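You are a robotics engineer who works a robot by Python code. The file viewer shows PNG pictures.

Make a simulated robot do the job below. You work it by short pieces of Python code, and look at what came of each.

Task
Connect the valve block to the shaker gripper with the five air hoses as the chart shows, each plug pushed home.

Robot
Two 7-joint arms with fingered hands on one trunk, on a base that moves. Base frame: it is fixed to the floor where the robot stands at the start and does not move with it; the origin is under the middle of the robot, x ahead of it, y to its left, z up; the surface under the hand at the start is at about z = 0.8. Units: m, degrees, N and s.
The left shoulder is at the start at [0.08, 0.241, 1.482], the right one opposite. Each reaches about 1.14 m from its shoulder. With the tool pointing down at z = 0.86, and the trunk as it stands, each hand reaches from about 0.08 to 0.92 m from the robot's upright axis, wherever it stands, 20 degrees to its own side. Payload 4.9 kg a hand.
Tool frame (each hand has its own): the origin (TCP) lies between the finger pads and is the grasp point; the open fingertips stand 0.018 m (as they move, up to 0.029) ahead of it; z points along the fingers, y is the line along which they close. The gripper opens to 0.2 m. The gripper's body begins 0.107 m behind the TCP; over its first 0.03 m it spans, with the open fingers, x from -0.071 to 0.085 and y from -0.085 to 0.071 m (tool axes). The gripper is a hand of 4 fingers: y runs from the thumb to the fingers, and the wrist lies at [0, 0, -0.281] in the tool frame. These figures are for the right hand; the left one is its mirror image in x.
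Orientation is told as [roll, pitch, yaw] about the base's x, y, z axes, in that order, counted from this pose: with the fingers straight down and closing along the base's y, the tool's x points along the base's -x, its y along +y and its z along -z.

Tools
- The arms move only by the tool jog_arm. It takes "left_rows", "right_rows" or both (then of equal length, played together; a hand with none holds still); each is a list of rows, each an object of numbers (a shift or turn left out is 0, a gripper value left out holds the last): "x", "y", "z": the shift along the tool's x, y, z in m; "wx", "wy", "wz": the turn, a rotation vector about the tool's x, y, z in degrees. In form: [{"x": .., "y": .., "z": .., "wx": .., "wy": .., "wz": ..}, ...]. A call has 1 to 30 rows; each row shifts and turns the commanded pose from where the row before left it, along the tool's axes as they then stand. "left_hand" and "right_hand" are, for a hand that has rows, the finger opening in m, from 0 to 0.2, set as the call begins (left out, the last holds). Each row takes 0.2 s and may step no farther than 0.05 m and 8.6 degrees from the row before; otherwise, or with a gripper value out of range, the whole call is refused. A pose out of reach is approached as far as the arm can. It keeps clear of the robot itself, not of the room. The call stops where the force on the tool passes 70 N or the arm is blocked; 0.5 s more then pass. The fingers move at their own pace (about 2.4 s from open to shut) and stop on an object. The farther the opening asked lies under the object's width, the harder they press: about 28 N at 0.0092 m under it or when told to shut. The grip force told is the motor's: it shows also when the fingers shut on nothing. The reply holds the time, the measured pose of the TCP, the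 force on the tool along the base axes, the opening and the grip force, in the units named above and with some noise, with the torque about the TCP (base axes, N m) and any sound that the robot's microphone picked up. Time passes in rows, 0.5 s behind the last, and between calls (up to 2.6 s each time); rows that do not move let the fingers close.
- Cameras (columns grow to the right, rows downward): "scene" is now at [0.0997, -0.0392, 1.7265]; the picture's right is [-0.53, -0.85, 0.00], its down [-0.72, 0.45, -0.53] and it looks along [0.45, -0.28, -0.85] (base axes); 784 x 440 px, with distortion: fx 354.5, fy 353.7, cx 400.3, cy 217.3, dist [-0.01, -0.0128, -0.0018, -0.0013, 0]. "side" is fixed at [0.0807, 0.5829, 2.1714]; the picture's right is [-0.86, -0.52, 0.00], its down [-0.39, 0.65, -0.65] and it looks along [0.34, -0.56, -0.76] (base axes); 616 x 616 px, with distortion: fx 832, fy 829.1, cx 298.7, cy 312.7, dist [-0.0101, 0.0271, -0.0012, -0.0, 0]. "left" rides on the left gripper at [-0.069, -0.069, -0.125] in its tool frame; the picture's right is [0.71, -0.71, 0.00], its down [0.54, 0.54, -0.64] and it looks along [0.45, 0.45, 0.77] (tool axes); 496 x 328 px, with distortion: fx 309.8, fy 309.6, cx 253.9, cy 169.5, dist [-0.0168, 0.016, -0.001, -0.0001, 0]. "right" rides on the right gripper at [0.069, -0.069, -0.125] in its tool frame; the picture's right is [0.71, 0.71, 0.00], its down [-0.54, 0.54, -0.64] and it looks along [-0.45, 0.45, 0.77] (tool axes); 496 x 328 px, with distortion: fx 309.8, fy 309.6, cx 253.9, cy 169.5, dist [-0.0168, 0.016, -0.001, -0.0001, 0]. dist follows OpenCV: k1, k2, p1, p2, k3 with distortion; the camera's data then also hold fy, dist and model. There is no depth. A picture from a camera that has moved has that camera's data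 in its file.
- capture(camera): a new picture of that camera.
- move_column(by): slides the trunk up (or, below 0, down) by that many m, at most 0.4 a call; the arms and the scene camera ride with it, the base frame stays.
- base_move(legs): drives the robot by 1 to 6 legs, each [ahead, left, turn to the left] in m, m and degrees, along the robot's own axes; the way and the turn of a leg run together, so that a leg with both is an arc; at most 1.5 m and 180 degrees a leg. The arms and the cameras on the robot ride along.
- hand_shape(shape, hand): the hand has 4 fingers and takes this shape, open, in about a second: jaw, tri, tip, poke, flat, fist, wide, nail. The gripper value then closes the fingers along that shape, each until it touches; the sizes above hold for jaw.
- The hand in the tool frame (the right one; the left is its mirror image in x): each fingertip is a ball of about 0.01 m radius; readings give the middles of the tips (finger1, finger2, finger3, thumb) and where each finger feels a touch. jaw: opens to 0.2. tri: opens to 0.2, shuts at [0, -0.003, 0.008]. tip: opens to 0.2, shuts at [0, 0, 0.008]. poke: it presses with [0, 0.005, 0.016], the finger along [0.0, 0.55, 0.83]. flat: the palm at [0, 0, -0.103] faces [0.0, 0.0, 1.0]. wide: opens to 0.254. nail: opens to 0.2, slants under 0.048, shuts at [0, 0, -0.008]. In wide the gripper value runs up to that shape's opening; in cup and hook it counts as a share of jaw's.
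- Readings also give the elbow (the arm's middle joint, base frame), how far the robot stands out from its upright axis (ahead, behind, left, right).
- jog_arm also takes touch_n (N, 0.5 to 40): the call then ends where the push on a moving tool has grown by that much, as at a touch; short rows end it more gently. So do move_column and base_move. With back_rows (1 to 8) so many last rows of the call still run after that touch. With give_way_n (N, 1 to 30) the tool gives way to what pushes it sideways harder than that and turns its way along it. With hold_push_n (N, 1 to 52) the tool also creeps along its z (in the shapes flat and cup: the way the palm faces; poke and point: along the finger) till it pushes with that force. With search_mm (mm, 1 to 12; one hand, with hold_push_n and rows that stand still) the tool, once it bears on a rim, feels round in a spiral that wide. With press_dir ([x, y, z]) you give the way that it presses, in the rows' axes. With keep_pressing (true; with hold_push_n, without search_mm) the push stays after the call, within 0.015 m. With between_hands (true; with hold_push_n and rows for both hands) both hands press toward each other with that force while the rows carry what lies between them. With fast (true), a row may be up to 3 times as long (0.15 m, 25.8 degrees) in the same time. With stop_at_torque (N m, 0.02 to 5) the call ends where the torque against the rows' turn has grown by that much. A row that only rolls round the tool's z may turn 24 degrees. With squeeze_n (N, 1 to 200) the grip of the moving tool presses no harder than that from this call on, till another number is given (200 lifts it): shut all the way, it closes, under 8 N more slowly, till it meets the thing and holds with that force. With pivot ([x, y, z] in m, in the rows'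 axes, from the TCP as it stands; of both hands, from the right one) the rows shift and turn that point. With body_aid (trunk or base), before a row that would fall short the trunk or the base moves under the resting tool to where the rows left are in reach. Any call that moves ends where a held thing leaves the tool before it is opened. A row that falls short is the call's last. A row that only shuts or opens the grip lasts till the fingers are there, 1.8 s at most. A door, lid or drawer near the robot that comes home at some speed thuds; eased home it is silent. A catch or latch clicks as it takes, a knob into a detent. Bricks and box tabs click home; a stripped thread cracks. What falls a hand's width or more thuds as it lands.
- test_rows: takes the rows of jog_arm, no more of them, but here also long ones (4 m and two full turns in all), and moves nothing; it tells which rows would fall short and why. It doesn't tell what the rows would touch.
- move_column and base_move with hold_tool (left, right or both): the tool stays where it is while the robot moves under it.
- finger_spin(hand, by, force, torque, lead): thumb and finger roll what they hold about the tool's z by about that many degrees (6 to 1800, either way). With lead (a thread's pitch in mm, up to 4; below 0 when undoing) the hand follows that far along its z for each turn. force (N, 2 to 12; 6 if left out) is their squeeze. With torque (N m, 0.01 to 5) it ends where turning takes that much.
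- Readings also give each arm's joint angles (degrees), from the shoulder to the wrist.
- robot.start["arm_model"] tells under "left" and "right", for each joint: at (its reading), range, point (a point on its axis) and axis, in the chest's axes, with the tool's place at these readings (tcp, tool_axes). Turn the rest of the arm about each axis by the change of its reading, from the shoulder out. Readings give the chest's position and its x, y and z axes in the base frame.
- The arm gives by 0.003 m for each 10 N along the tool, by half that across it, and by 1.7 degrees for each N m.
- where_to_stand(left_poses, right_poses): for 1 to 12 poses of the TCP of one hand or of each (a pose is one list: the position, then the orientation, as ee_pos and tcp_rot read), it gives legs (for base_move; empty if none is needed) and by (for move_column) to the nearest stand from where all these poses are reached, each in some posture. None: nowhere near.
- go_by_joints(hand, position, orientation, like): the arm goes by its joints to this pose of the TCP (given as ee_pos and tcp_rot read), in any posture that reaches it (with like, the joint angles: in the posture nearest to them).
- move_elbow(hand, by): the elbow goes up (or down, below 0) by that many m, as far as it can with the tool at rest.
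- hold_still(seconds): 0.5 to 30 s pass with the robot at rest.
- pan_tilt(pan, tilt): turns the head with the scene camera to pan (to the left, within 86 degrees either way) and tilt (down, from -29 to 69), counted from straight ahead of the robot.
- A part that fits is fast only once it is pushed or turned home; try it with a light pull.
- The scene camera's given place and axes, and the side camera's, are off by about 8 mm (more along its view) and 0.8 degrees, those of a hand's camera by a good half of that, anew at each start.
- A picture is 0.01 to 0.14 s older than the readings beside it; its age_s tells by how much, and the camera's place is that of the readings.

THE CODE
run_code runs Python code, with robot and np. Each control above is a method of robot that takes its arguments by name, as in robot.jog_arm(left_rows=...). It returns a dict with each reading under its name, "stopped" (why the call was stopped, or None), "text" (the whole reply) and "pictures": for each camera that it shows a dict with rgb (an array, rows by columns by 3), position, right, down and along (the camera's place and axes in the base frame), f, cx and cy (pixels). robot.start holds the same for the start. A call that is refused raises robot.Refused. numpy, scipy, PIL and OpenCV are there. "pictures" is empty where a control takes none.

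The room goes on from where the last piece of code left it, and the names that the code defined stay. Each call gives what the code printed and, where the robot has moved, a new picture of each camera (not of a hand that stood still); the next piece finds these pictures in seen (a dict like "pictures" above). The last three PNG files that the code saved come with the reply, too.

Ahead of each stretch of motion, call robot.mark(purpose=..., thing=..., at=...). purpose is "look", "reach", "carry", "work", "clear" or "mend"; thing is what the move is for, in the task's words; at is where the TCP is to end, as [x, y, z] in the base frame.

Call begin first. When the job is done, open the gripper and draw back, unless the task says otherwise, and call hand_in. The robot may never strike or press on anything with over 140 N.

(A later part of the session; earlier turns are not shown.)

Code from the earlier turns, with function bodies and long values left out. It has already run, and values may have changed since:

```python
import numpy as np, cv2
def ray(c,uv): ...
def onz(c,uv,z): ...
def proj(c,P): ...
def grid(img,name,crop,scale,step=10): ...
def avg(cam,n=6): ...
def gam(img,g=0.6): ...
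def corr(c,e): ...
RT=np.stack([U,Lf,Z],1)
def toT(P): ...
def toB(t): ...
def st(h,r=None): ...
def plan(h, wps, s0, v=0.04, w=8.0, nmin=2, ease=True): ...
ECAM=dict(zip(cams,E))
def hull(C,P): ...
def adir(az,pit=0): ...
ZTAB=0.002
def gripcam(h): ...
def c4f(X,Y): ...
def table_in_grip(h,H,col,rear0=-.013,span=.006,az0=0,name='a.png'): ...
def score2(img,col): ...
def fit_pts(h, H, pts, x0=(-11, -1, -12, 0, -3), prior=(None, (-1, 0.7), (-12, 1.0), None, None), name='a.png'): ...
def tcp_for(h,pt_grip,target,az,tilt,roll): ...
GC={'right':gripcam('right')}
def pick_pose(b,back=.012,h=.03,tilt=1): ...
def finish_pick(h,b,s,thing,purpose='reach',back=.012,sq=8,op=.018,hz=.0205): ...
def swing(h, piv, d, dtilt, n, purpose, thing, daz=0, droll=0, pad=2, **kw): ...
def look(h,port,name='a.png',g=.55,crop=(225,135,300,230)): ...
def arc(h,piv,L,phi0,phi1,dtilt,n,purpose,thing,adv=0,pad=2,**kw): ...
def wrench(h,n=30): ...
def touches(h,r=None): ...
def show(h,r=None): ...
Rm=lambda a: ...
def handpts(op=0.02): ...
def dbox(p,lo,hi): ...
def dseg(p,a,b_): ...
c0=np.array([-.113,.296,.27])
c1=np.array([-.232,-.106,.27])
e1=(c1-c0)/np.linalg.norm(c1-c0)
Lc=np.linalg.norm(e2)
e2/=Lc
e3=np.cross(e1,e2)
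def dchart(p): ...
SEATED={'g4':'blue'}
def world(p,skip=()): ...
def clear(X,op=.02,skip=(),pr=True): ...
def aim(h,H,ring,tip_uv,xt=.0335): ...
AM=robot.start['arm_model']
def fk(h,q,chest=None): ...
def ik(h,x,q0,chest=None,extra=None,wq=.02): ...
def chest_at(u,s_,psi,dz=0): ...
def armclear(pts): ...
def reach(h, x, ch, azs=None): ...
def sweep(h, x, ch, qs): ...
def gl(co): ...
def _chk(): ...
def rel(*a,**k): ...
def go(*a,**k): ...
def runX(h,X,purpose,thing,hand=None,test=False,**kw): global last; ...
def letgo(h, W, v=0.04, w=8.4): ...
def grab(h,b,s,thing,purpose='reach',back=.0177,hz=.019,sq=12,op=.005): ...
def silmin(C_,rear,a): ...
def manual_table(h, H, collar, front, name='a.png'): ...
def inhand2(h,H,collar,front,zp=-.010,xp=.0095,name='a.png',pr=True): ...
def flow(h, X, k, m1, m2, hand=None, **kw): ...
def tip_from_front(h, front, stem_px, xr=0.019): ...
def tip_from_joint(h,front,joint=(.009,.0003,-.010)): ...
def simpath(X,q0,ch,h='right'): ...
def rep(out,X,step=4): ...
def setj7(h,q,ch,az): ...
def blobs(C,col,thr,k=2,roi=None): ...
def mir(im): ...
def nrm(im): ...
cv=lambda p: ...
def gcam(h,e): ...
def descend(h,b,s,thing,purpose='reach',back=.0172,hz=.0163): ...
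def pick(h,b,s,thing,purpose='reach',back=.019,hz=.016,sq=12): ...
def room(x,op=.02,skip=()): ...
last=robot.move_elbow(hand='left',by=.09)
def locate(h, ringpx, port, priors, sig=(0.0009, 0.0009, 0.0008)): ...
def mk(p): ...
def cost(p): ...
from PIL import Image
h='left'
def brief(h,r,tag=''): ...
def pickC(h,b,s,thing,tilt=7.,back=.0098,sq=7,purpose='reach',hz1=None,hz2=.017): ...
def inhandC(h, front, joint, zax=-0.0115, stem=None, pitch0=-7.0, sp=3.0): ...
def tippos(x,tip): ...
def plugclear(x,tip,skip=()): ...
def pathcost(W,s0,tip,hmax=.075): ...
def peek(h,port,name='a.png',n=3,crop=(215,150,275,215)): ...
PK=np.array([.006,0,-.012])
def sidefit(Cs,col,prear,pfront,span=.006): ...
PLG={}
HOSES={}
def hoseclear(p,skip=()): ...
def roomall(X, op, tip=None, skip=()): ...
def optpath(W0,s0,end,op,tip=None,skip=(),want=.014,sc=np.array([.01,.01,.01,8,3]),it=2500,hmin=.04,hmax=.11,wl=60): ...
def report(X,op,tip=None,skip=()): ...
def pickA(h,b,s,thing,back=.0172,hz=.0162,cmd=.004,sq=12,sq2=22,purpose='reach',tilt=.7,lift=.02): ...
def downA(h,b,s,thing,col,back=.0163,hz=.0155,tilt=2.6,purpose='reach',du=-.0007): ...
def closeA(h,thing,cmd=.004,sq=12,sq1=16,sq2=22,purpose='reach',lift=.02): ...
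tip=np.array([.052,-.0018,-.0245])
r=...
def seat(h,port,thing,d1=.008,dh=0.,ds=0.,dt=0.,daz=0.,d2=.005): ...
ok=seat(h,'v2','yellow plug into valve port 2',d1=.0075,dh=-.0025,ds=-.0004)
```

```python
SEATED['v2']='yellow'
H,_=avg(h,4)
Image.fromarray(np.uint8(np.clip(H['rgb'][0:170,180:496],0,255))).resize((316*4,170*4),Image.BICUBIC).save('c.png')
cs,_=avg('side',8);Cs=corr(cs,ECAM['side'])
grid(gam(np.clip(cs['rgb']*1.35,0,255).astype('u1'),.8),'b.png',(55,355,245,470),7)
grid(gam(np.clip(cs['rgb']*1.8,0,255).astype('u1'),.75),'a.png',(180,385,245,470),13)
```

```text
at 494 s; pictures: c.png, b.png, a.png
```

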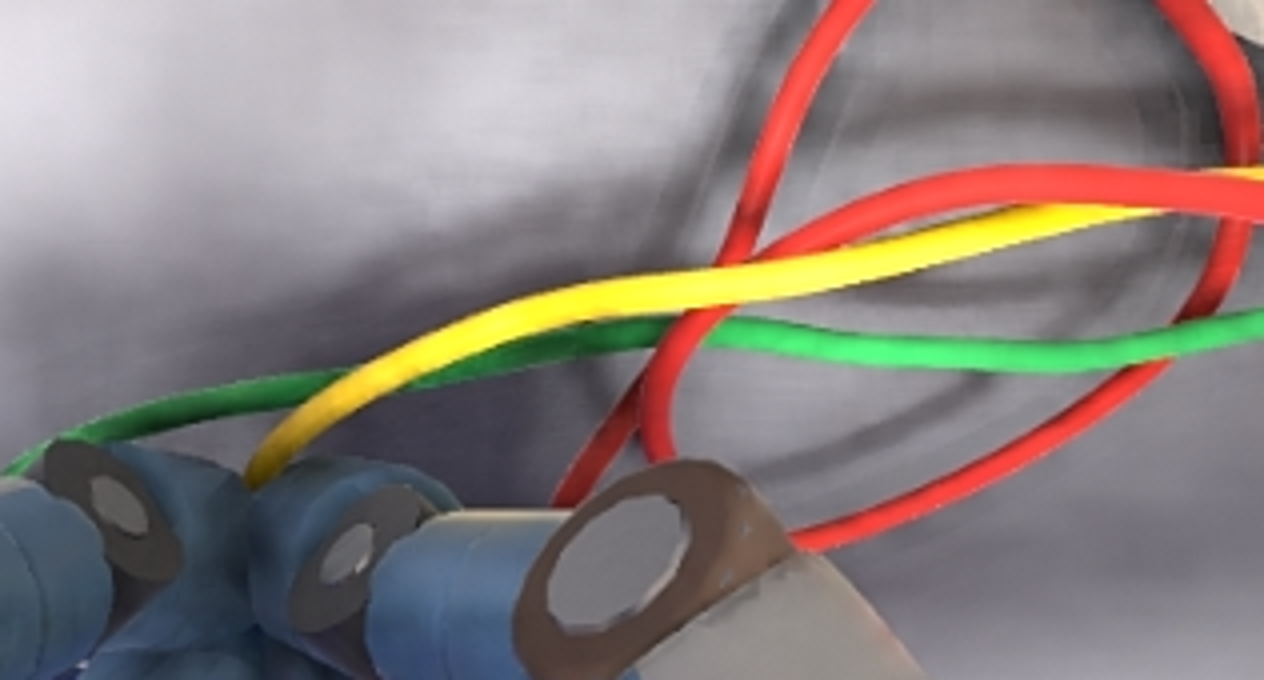

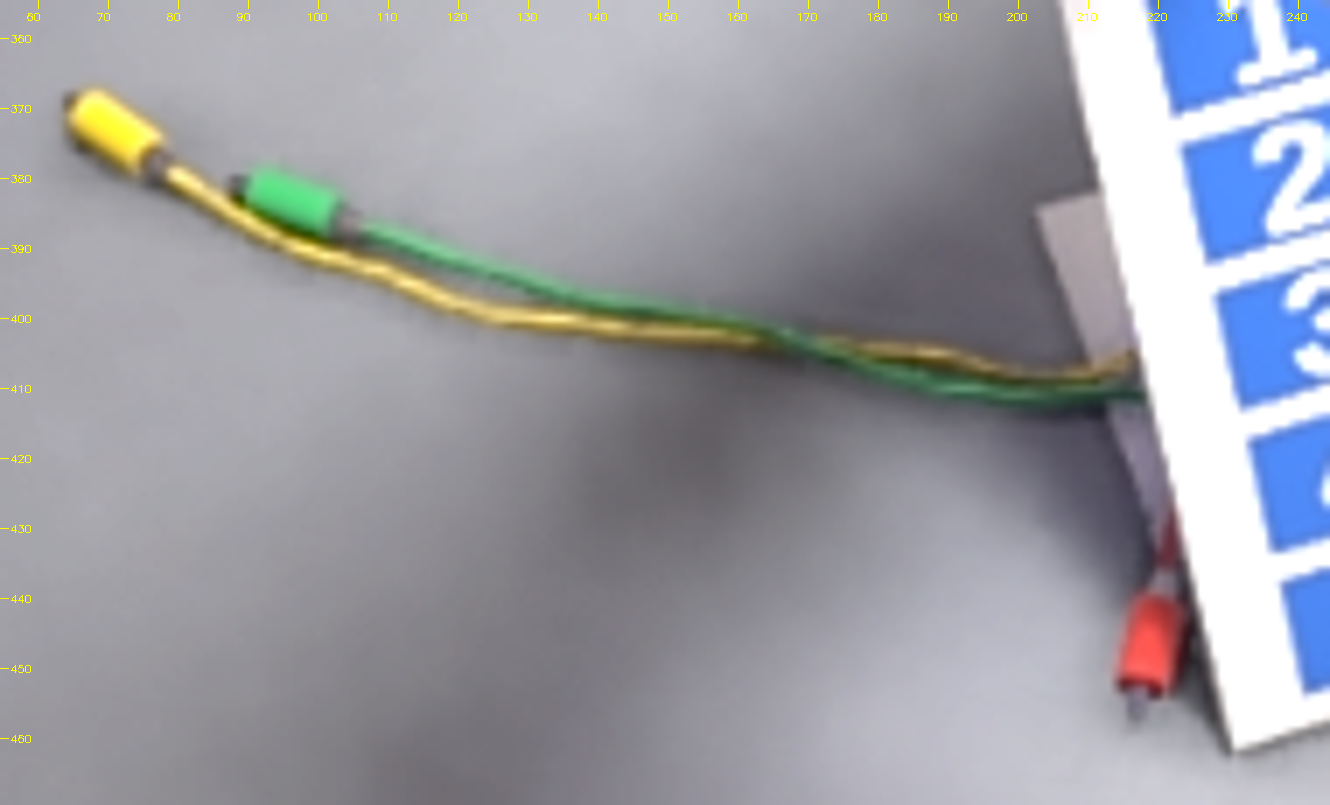

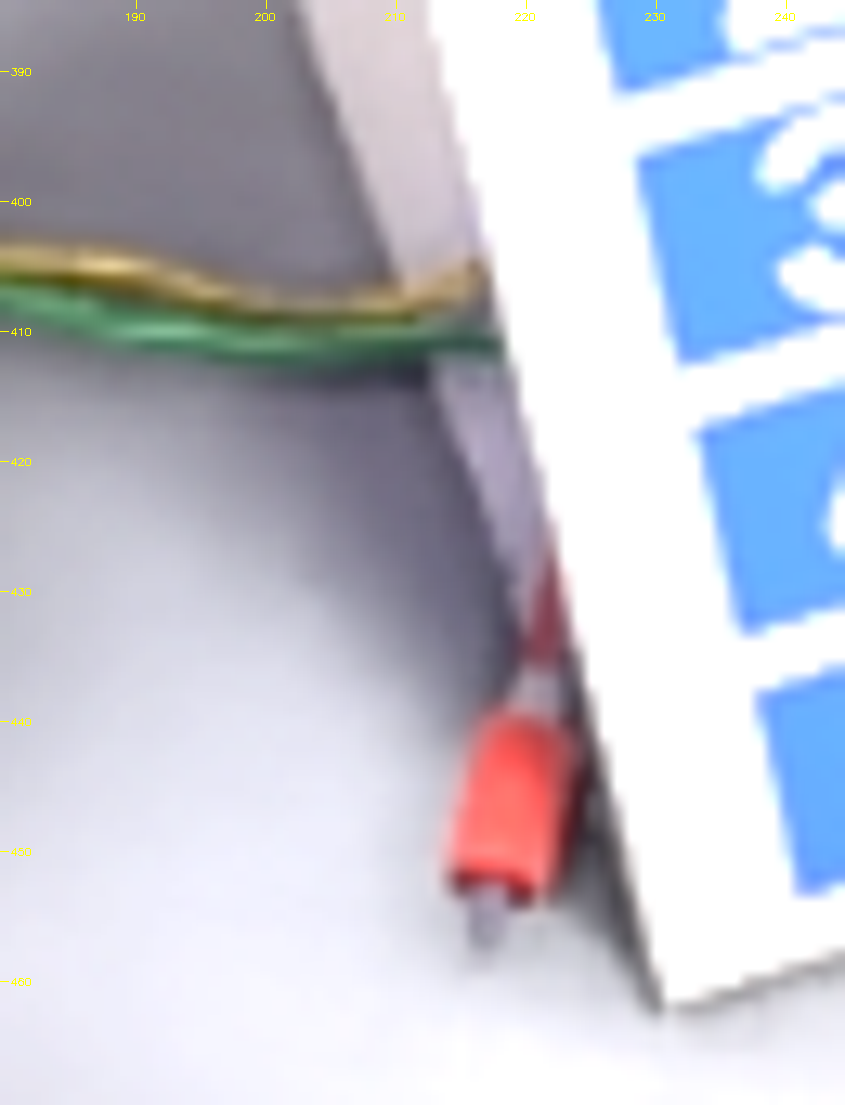

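```python
for k,col,a,f in [('G2','green',(102,385),(91,381)),('Y2','yellow',(76,377),(66,370)),('R2','red',(220,441),(218,452))]:
    print(k,end=' ');PLG[k]=sidefit(Cs,col,a,f)
print(c0,c1,e1,e2,e3,Lc)
for p in (c0,c0+e2*Lc,c1,c1+e2*Lc): print(p.round(3),proj(Cs,toB(p))[0].round(1))
g=PLG['R2'];ga=adir(g[2]);pc=np.array([g[0]-.002,g[1],.016])+ga*.018
print('contact',pc)
for az in (g[2]-180,g[2]-195,g[2]-210,g[2]-225):
  for ti in (15,20,25,30,35):
    x=np.array(tcp_for(h,[-.007,0,-.020],pc,az,ti,0));d=clear(x,.012,pr=False)
    print(round(az),ti,x[:3].round(3),'chart',round(d['chart'][0]*1e3),d['chart'][1],'table',round(d['table'][0]*1e3),d['table'][1])
sc,_=avg('scene',6);grid(sc['rgb'],'a.png',(355,230,400,275),16)
```

```text
G2 plug rear u,s,az [ 44.53 449.49  30.  ] score 0.141
Y2 plug rear u,s,az [ 96.39 482.31  14.74] score 0.265
R2 plug rear u,s,az [-204.7   329.52  137.63] score 0.187
[-0.113  0.296  0.27 ] [-0.232 -0.106  0.27 ] [-0.2838 -0.9589  0.    ] [-0.4647  0.1376 -0.8747] [ 0.8387 -0.2483 -0.4847] 0.3086785356842477
[-0.113  0.296  0.27 ] [197.2 314.1]
[-0.256  0.338  0.   ] [231.7 463.2]
[-0.232 -0.106  0.27 ] [413.9 255.3]
[-0.375 -0.064  0.   ] [431.6 399.7]
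contact [-0.22    0.3417  0.016 ]
-42 15 [-0.219  0.341  0.037] chart -13 FRmiddle table 18 RLdistal
-42 20 [-0.22   0.342  0.037] chart -12 FRmiddle table 17 RLdistal
-42 25 [-0.222  0.343  0.037] chart -12 FRmiddle table 16 RLdistal
-42 30 [-0.223  0.344  0.037] chart -13 FRdistal table 15 RLdistal
-42 35 [-0.224  0.346  0.036] chart -12 FRdistal table 14 RLdistal
-57 15 [-0.219  0.34   0.037] chart -11 FRmiddle table 18 RLdistal
-57 20 [-0.22   0.342  0.037] chart -13 FRdistal table 17 RLdistal
-57 25 [-0.221  0.343  0.037] chart -12 FRdistal table 16 RLdistal
-57 30 [-0.222  0.345  0.037] chart -11 FRdistal table 15 RLdistal
-57 35 [-0.223  0.346  0.036] chart -12 FRdistal table 14 RLdistal
-72 15 [-0.22   0.34   0.037] chart -12 FRdistal table 18 RLdistal
-72 20 [-0.22   0.342  0.037] chart -11 FRdistal table 17 RLdistal
-72 25 [-0.221  0.344  0.037] chart -11 FRdistal table 16 RLdistal
-72 30 [-0.221  0.345  0.037] chart -10 FRdistal table 15 RLdistal
-72 35 [-0.222  0.347  0.036] chart -11 FRdistal table 14 RLdistal
-87 15 [-0.22   0.34   0.037] chart -10 FRdistal table 18 RLdistal
-87 20 [-0.22   0.342  0.037] chart -11 FRdistal table 17 RLdistal
-87 25 [-0.22   0.344  0.037] chart -11 FRdistal table 16 RLdistal
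-87 30 [-0.22   0.346  0.037] chart -10 FRdistal table 15 RLdistal
-87 35 [-0.22   0.347  0.036] chart -8 FRdistal table 14 RLdistal
at 494 s; pictures: a.png
```

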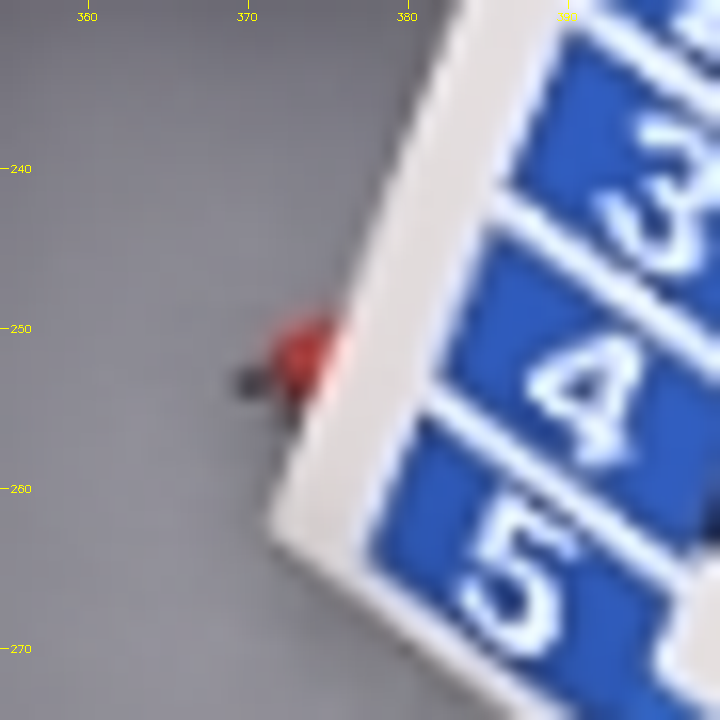

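```python
_hp0=globals().get('_hp0',handpts)
def handpts(op=.02):
    if op>=0: return _hp0(op)
    P=[];N=[]
    for sx in (1,-1):
        for sy in (1,-1):
            tip=np.array([sx*.0075,sy*.0075,-.011]);dip=np.array([sx*.017,sy*.017,.010]);pip=np.array([sx*.033,sy*.033,.046]);mcp=np.array([sx*.036,sy*.036,.105])
            for a,b_,r0,r1,nm in ((tip,dip,.0095,.0105,'distal'),(dip,pip,.0105,.0115,'middle'),(pip,mcp,.0115,.014,'prox')):
                for t in np.linspace(0,1,5): P.append(np.r_[a+(b_-a)*t,r0+(r1-r0)*t]);N.append(('F' if sx>0 else 'R')+('L' if sy>0 else 'R')+nm)
            P.append([sx*.036,sy*.036,.125,.032]);N.append('palm')
    P+=[[0,0,.15,.06],[0,0,.19,.045],[0,0,.22,.036],[0,0,.25,.036],[0,0,.281,.041],[-.108,0,.137,.02],[-.08,0,.16,.015]];N+=['palm','palm','neck','neck','wrist','cam','cam']
    return np.array(P,float),N
# where is the red stem tip, from two cameras
Cc=corr(sc,ECAM['scene']) if 'scene' in ECAM else sc
o1,d1=ray(Cs,(216.8,456.5));o2,d2=ray(Cc,(370,253.5));A_=np.array([d1,-d2]).T;tt=np.linalg.lstsq(A_,o2-o1,rcond=None)[0];print(toT(o1+d1*tt[0]).round(4),toT(o2+d2*tt[1]).round(4))
for pc in ([-.180,.290],[-.172,.283],[-.188,.298]):
  for az in (-50,-65,-80):
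    o=[]
    for ro in (-25,-30,-35,-40):
        x=np.array(tcp_for(h,[0,.0075,-.011],[pc[0],pc[1],.0155],az,0,ro));d=clear(x,-1,pr=False);o.append((ro,round(d['chart'][0]*1e3),d['chart'][1]))
    print(pc,az,o)
```

```text
[-0.2313  0.355   0.0071] [-0.2312  0.355   0.0071]
[-0.18, 0.29] -50 [(-25, -25, 'palm'), (-30, -13, 'RRprox'), (-35, -7, 'RRprox'), (-40, -2, 'RRprox')]
[-0.18, 0.29] -65 [(-25, -23, 'palm'), (-30, -10, 'palm'), (-35, -1, 'palm'), (-40, 5, 'RRmiddle')]
[-0.18, 0.29] -80 [(-25, -19, 'palm'), (-30, -10, 'palm'), (-35, 0, 'palm'), (-40, 11, 'palm')]
[-0.172, 0.283] -50 [(-25, -24, 'palm'), (-30, -16, 'palm'), (-35, -6, 'palm'), (-40, 5, 'RRprox')]
[-0.172, 0.283] -65 [(-25, -22, 'palm'), (-30, -13, 'palm'), (-35, -2, 'palm'), (-40, 10, 'palm')]
[-0.172, 0.283] -80 [(-25, -20, 'palm'), (-30, -9, 'palm'), (-35, 3, 'palm'), (-40, 15, 'palm')]
[-0.188, 0.298] -50 [(-25, -25, 'palm'), (-30, -13, 'RRmiddle'), (-35, -13, 'RRmiddle'), (-40, -8, 'RRmiddle')]
[-0.188, 0.298] -65 [(-25, -27, 'palm'), (-30, -13, 'palm'), (-35, -5, 'RRmiddle'), (-40, 0, 'RRmiddle')]
[-0.188, 0.298] -80 [(-25, -26, 'palm'), (-30, -13, 'palm'), (-35, 1, 'palm'), (-40, 8, 'RRmiddle')]
at 494 s; pictures: none, as the robot has not moved
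```

```python
import inspect
print(SEATED); print(PLG); print(list(HOSES.keys()) if isinstance(HOSES,dict) else len(HOSES))
print(st(h))
cs,_=avg('side',6)
from PIL import Image
Image.fromarray(np.clip(cs['rgb'],0,255).astype(np.uint8)).resize((1232,1232),Image.LANCZOS).save('side.png')
```

```text
{'g4': 'blue', 'v5': 'blue', 'g2': 'black', 'v4': 'black', 'v1': 'red', 'v3': 'green', 'v2': 'yellow'}
{'G1': (np.float64(-0.0637671875157418), np.float64(0.2913223165753801), np.float64(-38.56389052132806)), 'G2': (np.float64(0.04453175515557034), np.float64(0.44948715891628616), np.float64(30.003412218401817)), 'Y1': (np.float64(0.07823876156969974), np.float64(0.38787913191982887), np.float64(40.25402410421731)), 'Y2': (np.float64(0.09639386003973659), np.float64(0.4823055632229978), np.float64(14.739773987301156)), 'R2': (np.float64(-0.20469936420874854), np.float64(0.32952275374079626), np.float64(137.63445896655352))}
['v1', 'v4', 'v5', 'v3']
[-0.0518  0.036   0.0629  2.2944  8.5486 -0.1899]
at 494 s; pictures: side.png
```

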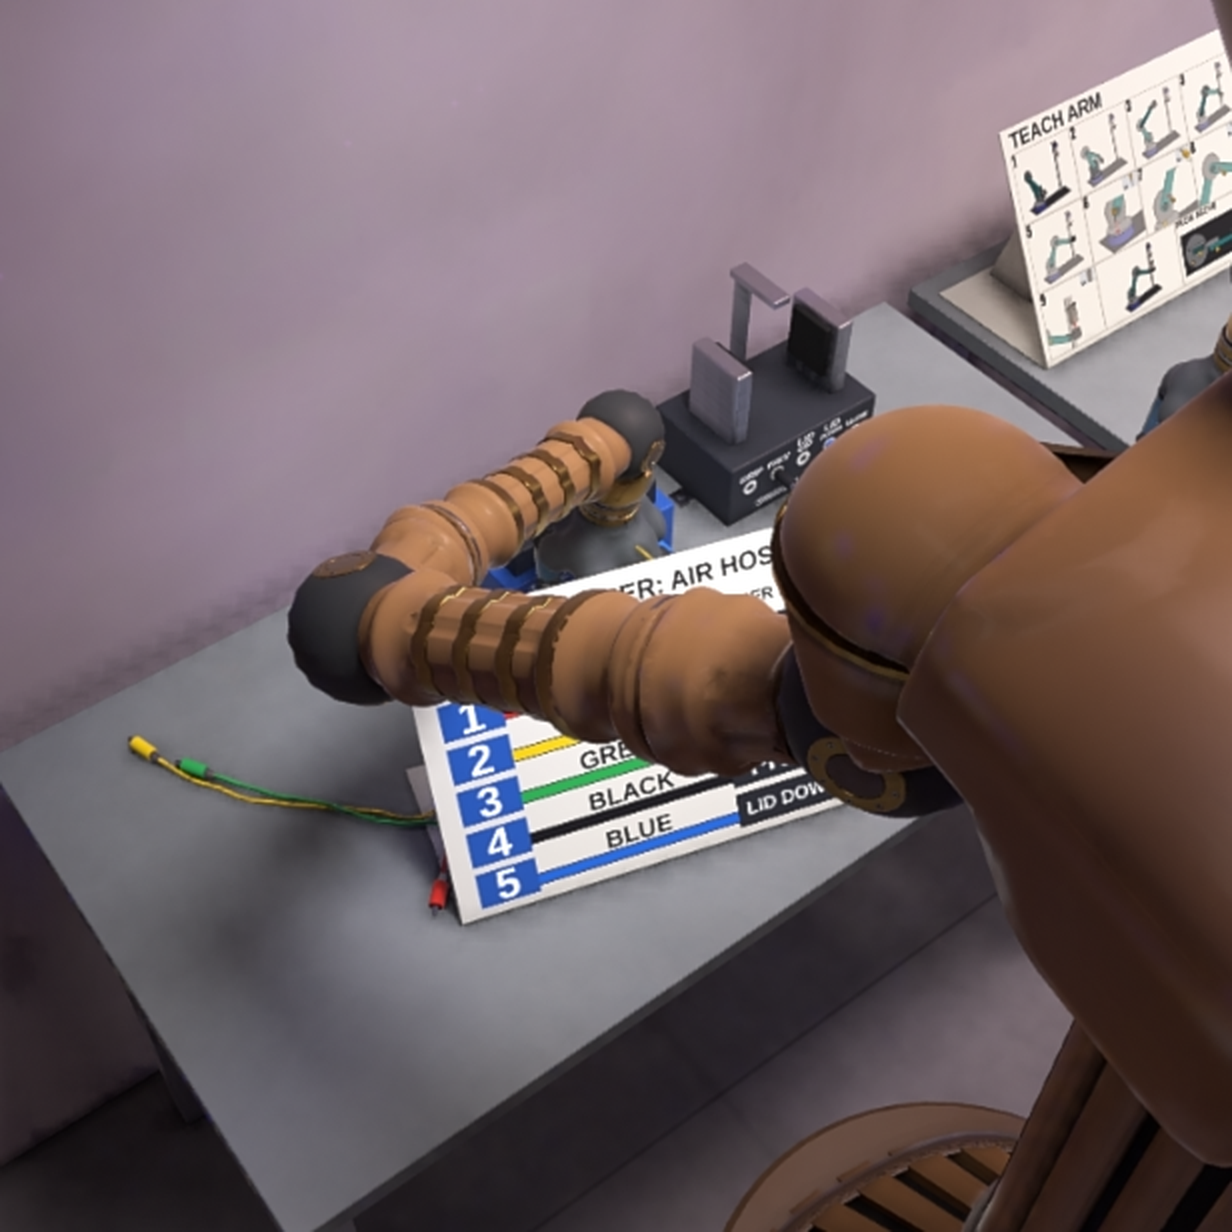

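```python
import dis
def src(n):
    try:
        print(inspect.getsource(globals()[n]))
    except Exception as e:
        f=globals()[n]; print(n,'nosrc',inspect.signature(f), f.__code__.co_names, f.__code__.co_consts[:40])
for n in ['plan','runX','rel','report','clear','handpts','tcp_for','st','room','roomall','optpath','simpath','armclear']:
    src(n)
print(last.keys())
print(last['text'])
```

```text
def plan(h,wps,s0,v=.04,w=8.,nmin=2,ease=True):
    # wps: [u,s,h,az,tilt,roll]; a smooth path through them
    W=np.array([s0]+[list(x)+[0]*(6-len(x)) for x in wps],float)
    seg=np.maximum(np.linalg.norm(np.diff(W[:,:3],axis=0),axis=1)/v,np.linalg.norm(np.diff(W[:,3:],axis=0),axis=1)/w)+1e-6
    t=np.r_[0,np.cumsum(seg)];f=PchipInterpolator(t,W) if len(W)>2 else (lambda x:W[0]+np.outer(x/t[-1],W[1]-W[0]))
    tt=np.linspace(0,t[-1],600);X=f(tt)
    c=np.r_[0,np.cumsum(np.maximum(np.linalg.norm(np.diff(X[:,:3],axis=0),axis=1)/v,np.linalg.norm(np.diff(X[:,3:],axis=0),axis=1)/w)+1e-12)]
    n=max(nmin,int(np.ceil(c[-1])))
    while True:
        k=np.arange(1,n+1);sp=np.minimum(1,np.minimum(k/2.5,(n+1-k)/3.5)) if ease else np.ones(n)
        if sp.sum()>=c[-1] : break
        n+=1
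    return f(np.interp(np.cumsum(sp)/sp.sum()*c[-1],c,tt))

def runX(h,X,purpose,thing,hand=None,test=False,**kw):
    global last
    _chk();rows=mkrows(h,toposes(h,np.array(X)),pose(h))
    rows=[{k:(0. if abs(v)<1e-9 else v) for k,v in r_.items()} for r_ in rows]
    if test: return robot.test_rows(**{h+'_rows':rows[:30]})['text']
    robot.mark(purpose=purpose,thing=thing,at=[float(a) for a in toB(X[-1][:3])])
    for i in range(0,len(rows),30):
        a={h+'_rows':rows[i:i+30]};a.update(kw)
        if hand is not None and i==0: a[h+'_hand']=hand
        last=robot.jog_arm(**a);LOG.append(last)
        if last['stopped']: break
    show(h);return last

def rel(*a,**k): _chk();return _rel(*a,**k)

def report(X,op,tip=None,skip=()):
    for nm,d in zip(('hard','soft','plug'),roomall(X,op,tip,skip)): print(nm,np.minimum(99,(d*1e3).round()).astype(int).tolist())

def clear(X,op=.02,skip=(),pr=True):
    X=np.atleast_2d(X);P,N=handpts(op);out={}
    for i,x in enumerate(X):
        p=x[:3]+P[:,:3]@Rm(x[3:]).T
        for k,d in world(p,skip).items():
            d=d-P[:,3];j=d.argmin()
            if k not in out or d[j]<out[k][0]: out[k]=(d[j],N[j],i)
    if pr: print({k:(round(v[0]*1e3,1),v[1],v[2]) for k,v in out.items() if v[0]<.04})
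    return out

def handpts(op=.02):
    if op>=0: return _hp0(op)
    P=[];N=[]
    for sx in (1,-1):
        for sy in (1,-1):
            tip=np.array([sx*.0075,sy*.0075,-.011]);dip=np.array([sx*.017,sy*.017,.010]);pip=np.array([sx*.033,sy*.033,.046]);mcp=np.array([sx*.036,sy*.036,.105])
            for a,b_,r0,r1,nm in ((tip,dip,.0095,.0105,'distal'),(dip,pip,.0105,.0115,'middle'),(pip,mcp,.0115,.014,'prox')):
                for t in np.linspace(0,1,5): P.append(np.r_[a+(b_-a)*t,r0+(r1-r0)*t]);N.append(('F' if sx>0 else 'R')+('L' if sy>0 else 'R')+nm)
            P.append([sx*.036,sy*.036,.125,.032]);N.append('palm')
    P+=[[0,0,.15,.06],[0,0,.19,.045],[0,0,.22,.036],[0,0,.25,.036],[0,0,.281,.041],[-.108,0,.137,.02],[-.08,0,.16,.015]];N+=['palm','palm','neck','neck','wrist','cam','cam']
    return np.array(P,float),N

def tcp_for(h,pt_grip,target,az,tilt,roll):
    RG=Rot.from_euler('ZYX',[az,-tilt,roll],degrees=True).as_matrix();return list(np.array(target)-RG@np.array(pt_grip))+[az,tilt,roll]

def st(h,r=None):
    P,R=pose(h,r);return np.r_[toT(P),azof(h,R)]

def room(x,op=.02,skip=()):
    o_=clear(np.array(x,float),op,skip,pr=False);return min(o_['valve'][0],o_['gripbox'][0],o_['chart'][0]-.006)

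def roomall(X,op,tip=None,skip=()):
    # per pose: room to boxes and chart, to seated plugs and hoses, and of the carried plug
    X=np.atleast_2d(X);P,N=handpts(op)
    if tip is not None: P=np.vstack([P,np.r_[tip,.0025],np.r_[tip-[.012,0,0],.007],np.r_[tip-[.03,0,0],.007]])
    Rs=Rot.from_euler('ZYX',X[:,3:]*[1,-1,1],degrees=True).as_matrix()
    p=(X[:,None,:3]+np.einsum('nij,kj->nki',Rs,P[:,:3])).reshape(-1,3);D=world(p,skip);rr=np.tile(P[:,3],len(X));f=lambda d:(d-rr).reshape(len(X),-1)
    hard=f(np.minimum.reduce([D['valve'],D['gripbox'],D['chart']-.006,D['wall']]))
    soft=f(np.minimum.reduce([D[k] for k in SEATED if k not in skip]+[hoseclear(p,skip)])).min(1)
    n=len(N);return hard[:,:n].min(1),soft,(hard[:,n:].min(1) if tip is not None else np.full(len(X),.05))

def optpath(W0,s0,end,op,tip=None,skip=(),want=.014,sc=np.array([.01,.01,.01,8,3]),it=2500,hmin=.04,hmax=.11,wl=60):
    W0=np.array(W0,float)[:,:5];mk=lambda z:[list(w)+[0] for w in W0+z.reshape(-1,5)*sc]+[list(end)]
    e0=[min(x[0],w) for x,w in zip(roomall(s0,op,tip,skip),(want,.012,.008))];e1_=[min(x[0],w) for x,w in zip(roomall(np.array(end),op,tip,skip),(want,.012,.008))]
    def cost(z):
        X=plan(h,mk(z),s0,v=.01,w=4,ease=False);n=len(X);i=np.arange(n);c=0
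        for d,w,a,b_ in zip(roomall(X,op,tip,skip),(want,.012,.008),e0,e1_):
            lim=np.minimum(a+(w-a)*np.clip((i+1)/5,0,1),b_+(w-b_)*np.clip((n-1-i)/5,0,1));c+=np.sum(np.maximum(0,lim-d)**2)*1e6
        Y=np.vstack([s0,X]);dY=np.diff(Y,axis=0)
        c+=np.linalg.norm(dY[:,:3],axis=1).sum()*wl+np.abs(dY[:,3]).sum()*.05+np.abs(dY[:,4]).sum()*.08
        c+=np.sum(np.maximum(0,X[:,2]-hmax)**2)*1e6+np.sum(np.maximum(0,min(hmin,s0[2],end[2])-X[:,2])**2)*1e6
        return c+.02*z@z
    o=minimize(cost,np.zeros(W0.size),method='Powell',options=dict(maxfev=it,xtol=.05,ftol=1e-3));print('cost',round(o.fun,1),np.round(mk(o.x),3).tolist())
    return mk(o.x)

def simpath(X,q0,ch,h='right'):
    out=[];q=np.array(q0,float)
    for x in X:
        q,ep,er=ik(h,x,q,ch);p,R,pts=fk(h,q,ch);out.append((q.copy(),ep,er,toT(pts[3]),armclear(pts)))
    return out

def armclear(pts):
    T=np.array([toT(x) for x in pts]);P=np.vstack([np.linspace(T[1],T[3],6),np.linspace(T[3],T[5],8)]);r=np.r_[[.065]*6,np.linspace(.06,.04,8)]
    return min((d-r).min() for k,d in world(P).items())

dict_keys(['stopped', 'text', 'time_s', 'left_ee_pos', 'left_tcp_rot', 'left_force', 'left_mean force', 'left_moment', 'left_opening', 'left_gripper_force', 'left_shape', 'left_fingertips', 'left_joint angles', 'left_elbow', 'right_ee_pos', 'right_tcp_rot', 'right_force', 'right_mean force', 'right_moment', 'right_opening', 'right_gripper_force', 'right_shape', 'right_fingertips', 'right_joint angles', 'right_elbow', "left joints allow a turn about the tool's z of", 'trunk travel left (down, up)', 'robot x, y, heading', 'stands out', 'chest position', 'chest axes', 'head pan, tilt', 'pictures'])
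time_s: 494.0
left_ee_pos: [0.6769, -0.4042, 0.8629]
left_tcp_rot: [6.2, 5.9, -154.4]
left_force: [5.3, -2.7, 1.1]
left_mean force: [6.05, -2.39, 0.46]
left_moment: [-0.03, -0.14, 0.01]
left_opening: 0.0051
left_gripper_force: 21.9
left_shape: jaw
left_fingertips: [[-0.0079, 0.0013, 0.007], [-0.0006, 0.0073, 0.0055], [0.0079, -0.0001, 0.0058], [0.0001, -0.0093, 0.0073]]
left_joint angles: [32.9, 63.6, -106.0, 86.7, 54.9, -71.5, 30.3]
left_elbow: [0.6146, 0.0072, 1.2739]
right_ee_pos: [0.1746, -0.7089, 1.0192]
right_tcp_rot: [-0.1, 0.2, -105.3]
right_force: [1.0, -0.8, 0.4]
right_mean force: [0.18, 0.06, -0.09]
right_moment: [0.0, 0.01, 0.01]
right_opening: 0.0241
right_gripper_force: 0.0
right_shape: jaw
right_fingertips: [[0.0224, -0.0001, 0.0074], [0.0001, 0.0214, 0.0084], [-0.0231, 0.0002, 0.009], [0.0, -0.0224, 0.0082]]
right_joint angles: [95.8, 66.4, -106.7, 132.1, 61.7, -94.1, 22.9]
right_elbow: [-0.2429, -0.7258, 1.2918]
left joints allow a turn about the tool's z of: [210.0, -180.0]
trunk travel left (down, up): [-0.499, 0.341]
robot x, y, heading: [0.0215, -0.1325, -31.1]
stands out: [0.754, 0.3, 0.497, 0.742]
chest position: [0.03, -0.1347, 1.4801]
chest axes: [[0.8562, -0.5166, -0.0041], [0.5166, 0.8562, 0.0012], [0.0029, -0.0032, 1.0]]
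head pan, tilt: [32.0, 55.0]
at 494 s; pictures: none, as the robot has not moved
```

```python
Cs=corr(cs,ECAM['side'])
grid(cs['rgb'],'a.png',(170,370,280,480),9)
sc_,_=avg('scene',6)
Image.fromarray(np.clip(sc_['rgb'],0,255).astype(np.uint8)).resize((1568,880),Image.LANCZOS).save('b.png')
```

```text
at 494 s; pictures: a.png, b.png
```

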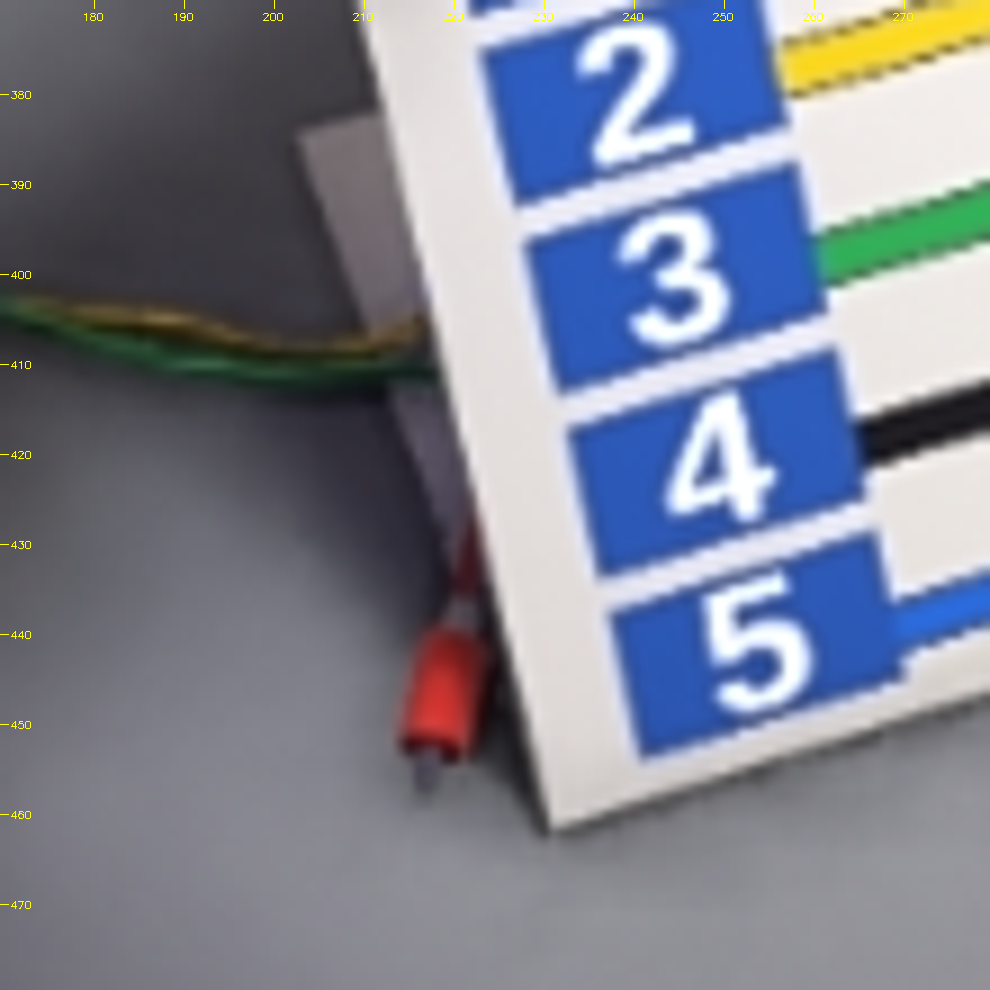

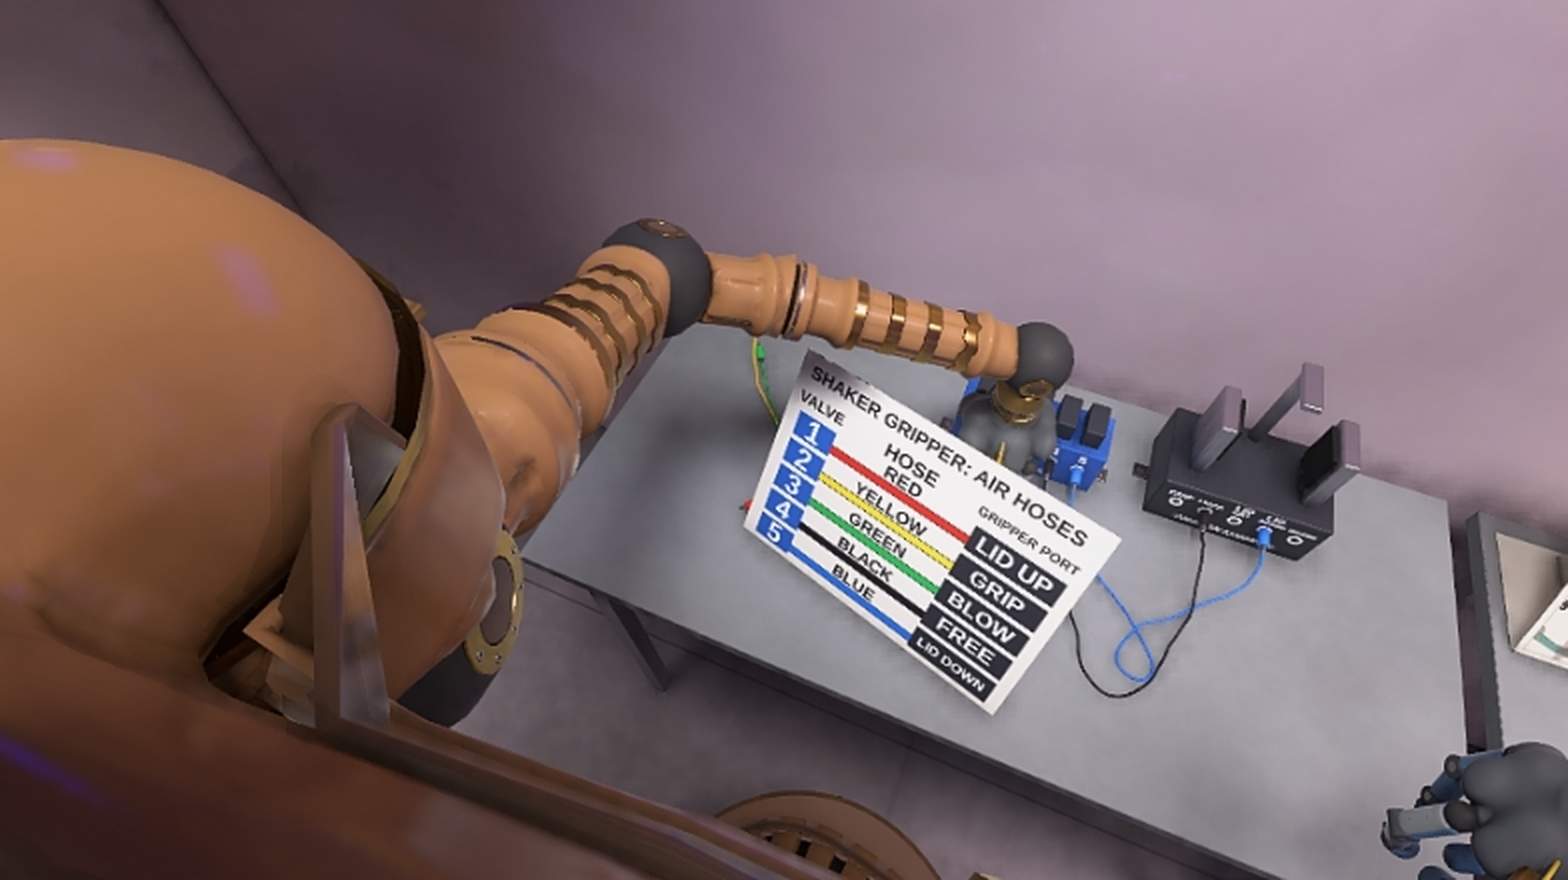

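```python
q0=np.array(last['left_joint angles']);ch=(np.array(last['chest position']),np.array(last['chest axes']).T)
rear=np.array([-.205,.3295,0]);dr=adir(138)
print(np.array(AM[h]['range']))
for nm,tg,hz in (('body',rear+dr*.016,.022),('hose',rear-dr*.012,.0155)):
  for op in (-1,.03):
    print(nm,op)
    for az in (-42,-60,-80,-100):
        row=[]
        for tilt in (20,30,40,45):
            for roll in (0,-15):
                pt=[-.0075,0,-.011] if op<0 else [-.0157,0,-.007]
                x=tcp_for(h,pt,[tg[0],tg[1],hz if op<0 else .0115],az,tilt,roll)
                o=clear(np.array(x),op,pr=False)
                row.append('%d/%d:%d(%s)'%(tilt,roll,o['chart'][0]*1e3,o['chart'][1][:4]))
        print(az,row)
```

```text
[[-107.  107.]
 [ -66.  124.]
 [-147.  147.]
 [   2.  147.]
 [-164.  164.]
 [-115.  115.]
 [-172.  172.]]
body -1
-42 ['20/0:-11(FRmi)', '20/-15:-12(FRmi)', '30/0:-11(FRmi)', '30/-15:-11(FRmi)', '40/0:-9(FRmi)', '40/-15:-8(FRdi)', '45/0:-11(FRdi)', '45/-15:-7(FRdi)']
-60 ['20/0:-12(FRmi)', '20/-15:-11(FRmi)', '30/0:-9(FRmi)', '30/-15:-11(FRmi)', '40/0:-13(FRdi)', '40/-15:-7(FRdi)', '45/0:-11(FRdi)', '45/-15:-6(FRdi)']
-80 ['20/0:-12(FRdi)', '20/-15:-11(FRmi)', '30/0:-11(FRdi)', '30/-15:-10(FRdi)', '40/0:-9(FRdi)', '40/-15:-6(FRdi)', '45/0:-7(FRdi)', '45/-15:-4(FRdi)']
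-100 ['20/0:-13(FRdi)', '20/-15:-12(FRdi)', '30/0:-10(FRdi)', '30/-15:-8(FRdi)', '40/0:-6(FRdi)', '40/-15:-4(FRdi)', '45/0:-4(FRdi)', '45/-15:-3(FRdi)']
body 0.03
-42 ['20/0:-10(RRmi)', '20/-15:-10(FRpr)', '30/0:-14(FRmi)', '30/-15:-11(FRmi)', '40/0:-11(FRmi)', '40/-15:-12(FRmi)', '45/0:-12(FRmi)', '45/-15:-11(FRmi)']
-60 ['20/0:-10(FRmi)', '20/-15:-12(FRmi)', '30/0:-11(FRmi)', '30/-15:-12(FRmi)', '40/0:-9(FRdi)', '40/-15:-12(FRdi)', '45/0:-12(FRdi)', '45/-15:-11(FRdi)']
-80 ['20/0:-10(FRdi)', '20/-15:-10(FRdi)', '30/0:-11(FRmi)', '30/-15:-11(FRdi)', '40/0:-10(FRdi)', '40/-15:-10(FRdi)', '45/0:-11(FRdi)', '45/-15:-12(FRdi)']
-100 ['20/0:-16(palm)', '20/-15:-11(FRdi)', '30/0:-9(FRdi)', '30/-15:-10(FRdi)', '40/0:-11(FRdi)', '40/-15:-10(FRdi)', '45/0:-9(FRdi)', '45/-15:-9(FRdi)']
hose -1
-42 ['20/0:-13(RRmi)', '20/-15:-15(FRpr)', '30/0:-12(RRmi)', '30/-15:-11(FRpr)', '40/0:-12(RRmi)', '40/-15:-11(FRmi)', '45/0:-13(FRmi)', '45/-15:-13(FRmi)']
-60 ['20/0:-11(FRpr)', '20/-15:-12(FRpr)', '30/0:-12(FRmi)', '30/-15:-11(FRmi)', '40/0:-13(FRmi)', '40/-15:-11(FRmi)', '45/0:-10(FRmi)', '45/-15:-13(FRmi)']
-80 ['20/0:-10(FRmi)', '20/-15:-13(FRpr)', '30/0:-12(FRmi)', '30/-15:-13(FRmi)', '40/0:-10(FRmi)', '40/-15:-11(FRmi)', '45/0:-12(FRmi)', '45/-15:-6(FRmi)']
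-100 ['20/0:-19(palm)', '20/-15:-12(FRmi)', '30/0:-11(FRmi)', '30/-15:-11(FRmi)', '40/0:-12(FRmi)', '40/-15:-5(FRmi)', '45/0:-8(FRmi)', '45/-15:-2(FRmi)']
hose 0.03
-42 ['20/0:-12(RRmi)', '20/-15:-16(FRpr)', '30/0:-12(RRmi)', '30/-15:-11(FRpr)', '40/0:-12(RRmi)', '40/-15:-14(FRmi)', '45/0:-13(RRmi)', '45/-15:-11(FRmi)']
-60 ['20/0:-12(FRpr)', '20/-15:-14(palm)', '30/0:-13(FRmi)', '30/-15:-11(FRpr)', '40/0:-14(FRmi)', '40/-15:-13(FRmi)', '45/0:-10(RRmi)', '45/-15:-10(FRmi)']
-80 ['20/0:-16(palm)', '20/-15:-13(palm)', '30/0:-10(FRmi)', '30/-15:-14(FRmi)', '40/0:-11(FRmi)', '40/-15:-13(FRmi)', '45/0:-9(FRmi)', '45/-15:-12(FRmi)']
-100 ['20/0:-22(palm)', '20/-15:-17(palm)', '30/0:-12(FRmi)', '30/-15:-11(FRmi)', '40/0:-11(FRmi)', '40/-15:-12(FRmi)', '45/0:-10(FRmi)', '45/-15:-13(FRmi)']
at 494 s; pictures: none, as the robot has not moved
```

```python
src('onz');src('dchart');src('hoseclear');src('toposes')
for px in [(217,411),(200,411),(180,407),(165,403),(140,400),(120,395),(105,388),(222,428),(221,436),(217,457),(231,462),(203,384),(213,414)]:
    print(px,toT(onz(Cs,px,ZTAB+.8+.002 if ZTAB<.5 else ZTAB+.002)).round(4))
```

```text
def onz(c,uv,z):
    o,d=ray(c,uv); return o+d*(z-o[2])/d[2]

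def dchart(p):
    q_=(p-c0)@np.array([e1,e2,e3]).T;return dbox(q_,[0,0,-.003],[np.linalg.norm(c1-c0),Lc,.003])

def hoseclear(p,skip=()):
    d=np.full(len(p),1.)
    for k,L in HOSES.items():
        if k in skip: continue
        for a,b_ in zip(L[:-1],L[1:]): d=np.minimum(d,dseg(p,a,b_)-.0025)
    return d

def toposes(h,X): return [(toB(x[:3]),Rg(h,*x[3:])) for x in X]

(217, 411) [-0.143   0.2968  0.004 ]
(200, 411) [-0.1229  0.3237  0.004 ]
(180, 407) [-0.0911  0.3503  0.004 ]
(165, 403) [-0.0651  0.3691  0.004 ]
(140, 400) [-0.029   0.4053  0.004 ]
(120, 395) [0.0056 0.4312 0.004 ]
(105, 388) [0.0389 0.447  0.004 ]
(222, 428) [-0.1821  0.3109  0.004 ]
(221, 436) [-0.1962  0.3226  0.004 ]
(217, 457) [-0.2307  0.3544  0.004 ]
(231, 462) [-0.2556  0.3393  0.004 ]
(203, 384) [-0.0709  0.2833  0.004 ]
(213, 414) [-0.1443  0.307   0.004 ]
at 494 s; pictures: none, as the robot has not moved
```

```python
for az,tilt,roll in ((-80,0,-40),(-95,0,-40),(-105,0,-40),(-80,0,-35),(-95,8,-38),(-70,0,-42),(-95,0,-45)):
    out=[]
    for (u,s) in ((-.165,.285),(-.175,.29),(-.175,.31),(-.175,.33),(-.17,.36),(-.16,.42)):
        x=np.array(tcp_for(h,[0,.0075,-.011],[u,s,.0145],az,tilt,roll))
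        o=clear(x,-1,pr=False)
        best=None
        for qq in (q0,np.array([30,70,-110,90,60,-90,-60.])):
            q,ep,er=ik(h,x,qq,ch);p,R,pts=fk(h,q,ch)
            if best is None or ep+er<best[1]+best[2]-.05: best=(q,ep,er,armclear(pts),toT(pts[3]))
        out.append('%d(%s) ik%.1f arm%d'%(o['chart'][0]*1e3,o['chart'][1][:4],best[1]+best[2],best[3]*1e3))
    print(az,tilt,roll,out,best[0].round(),best[4].round(2))
```

```text
-80 0 -40 ['22(palm) ik0.0 arm27', '15(palm) ik0.0 arm30', '24(RRmi) ik0.0 arm45', '21(palm) ik0.0 arm61', '29(palm) ik0.0 arm84', '74(FRmi) ik0.0 arm128'] [  53.   58. -100.   51.   85. -100. -113.] [-0.34  0.5   0.44]
-95 0 -40 ['10(palm) ik0.0 arm5', '7(palm) ik0.0 arm4', '21(palm) ik0.0 arm15', '16(palm) ik0.0 arm29', '18(palm) ik0.0 arm51', '58(palm) ik0.0 arm95'] [  50.   61. -106.   54.   83. -100. -121.] [-0.33  0.49  0.45]
-105 0 -40 ['0(palm) ik0.0 arm0', '-4(palm) ik0.0 arm-4', '13(palm) ik0.0 arm1', '12(palm) ik0.0 arm11', '10(palm) ik0.0 arm31', '47(palm) ik0.0 arm74'] [  49.   62. -110.   57.   82.  -99. -125.] [-0.32  0.49  0.46]
-80 0 -35 ['9(palm) ik0.0 arm29', '4(palm) ik0.0 arm26', '14(palm) ik0.0 arm40', '9(palm) ik0.0 arm55', '17(palm) ik0.0 arm80', '65(palm) ik0.0 arm132'] [  58.   60. -104.   60.   85.  -96. -109.] [-0.36  0.53  0.45]
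-95 8 -38 ['23(palm) ik0.0 arm21', '16(palm) ik0.0 arm23', '11(palm) ik0.0 arm37', '7(palm) ik0.0 arm53', '20(palm) ik0.0 arm76', '70(palm) ik0.0 arm120'] [  54.   60. -103.   54.   85.  -99. -128.] [-0.34  0.51  0.45]
-70 0 -42 ['23(palm) ik0.0 arm47', '14(RRmi) ik0.0 arm51', '21(RRmi) ik0.0 arm67', '28(palm) ik0.0 arm83', '40(FRmi) ik0.0 arm106', '81(FRmi) ik0.0 arm150'] [  54.   57.  -95.   46.   87. -102. -109.] [-0.35  0.5   0.43]
-95 0 -45 ['17(palm) ik0.0 arm4', '13(palm) ik0.0 arm3', '28(palm) ik0.0 arm12', '29(palm) ik0.0 arm24', '30(palm) ik0.0 arm45', '65(palm) ik0.1 arm88'] [  45.   59. -102.   44.   83. -104. -126.] [-0.31  0.46  0.44]
at 494 s; pictures: none, as the robot has not moved
```

```python
s0=st(h);print(s0)
HOSES['v2']=[np.array(p) for p in ([-.05,.0346,.046],[-.09,.036,.035],[-.13,.05,.012])]
X0=[s0+[-.0012,0,0,0,0,0],s0,s0+[-.0005,0,.003,0,-1,0],s0+[0,0,.012,0,-2,0]]
X1=plan(h,[(-.046,s0[1]+.008,.105,1,5),(-.030,s0[1]+.05,.148,0,0),(0,.15,.155,-8,0,-3),(.01,.24,.135,-35,0,-14)],X0[-1],v=.04)
XA=np.vstack([X0,X1]);report(XA,.0255,skip=('v2',));print(len(XA))
hov=tcp_for(h,[0,.0075,-.011],[-.140,.298,.048],-80,0,-40);print(np.round(hov,3))
XB=plan(h,[(-.035,.31,.10,-66,0,-32),hov],XA[-1],v=.04);report(XB,-1)
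sp=simpath(np.vstack([XA,XB]),q0,ch,h);print([int(x[4]*1e3) for x in sp]);print(sp[-1][0].round(),sp[-1][3].round(3),max(x[1] for x in sp))
print(runX(h,np.vstack([XA,XB])[2::2],'reach','x',test=True))
```

```text
[-0.0518  0.036   0.0629  2.2944  8.5486 -0.1899]
hard [11, 9, 10, 12, 14, 4, 8, 17, 20, 14, 10, 14, 27, 35]
soft [5, 5, 8, 16, 27, 47, 73, 83, 99, 99, 99, 99, 99, 99]
plug [50, 50, 50, 50, 50, 50, 50, 50, 50, 50, 50, 50, 50, 50]
14
[ -0.139   0.298   0.061 -80.      0.    -40.   ]
hard [49, 57, 64, 74, 81, 81, 66, 49, 37, 30]
soft [99, 99, 99, 99, 99, 99, 99, 99, 99, 99]
plug [50, 50, 50, 50, 50, 50, 50, 50, 50, 50]
[61, 61, 66, 75, 89, 116, 142, 149, 151, 147, 144, 143, 142, 141, 134, 122, 108, 98, 91, 90, 104, 84, 70, 62]
[  46.   62. -102.   58.   94.  -98. -100.] [-0.305  0.47   0.46 ] 0.0018702372140085796
every row is in reach
left fingertips at the last pose, as now bent (base frame): [[0.693, -0.123, 0.864], [0.693, -0.135, 0.864], [0.701, -0.136, 0.856], [0.703, -0.124, 0.855]]
at 494 s; pictures: scene, side
```

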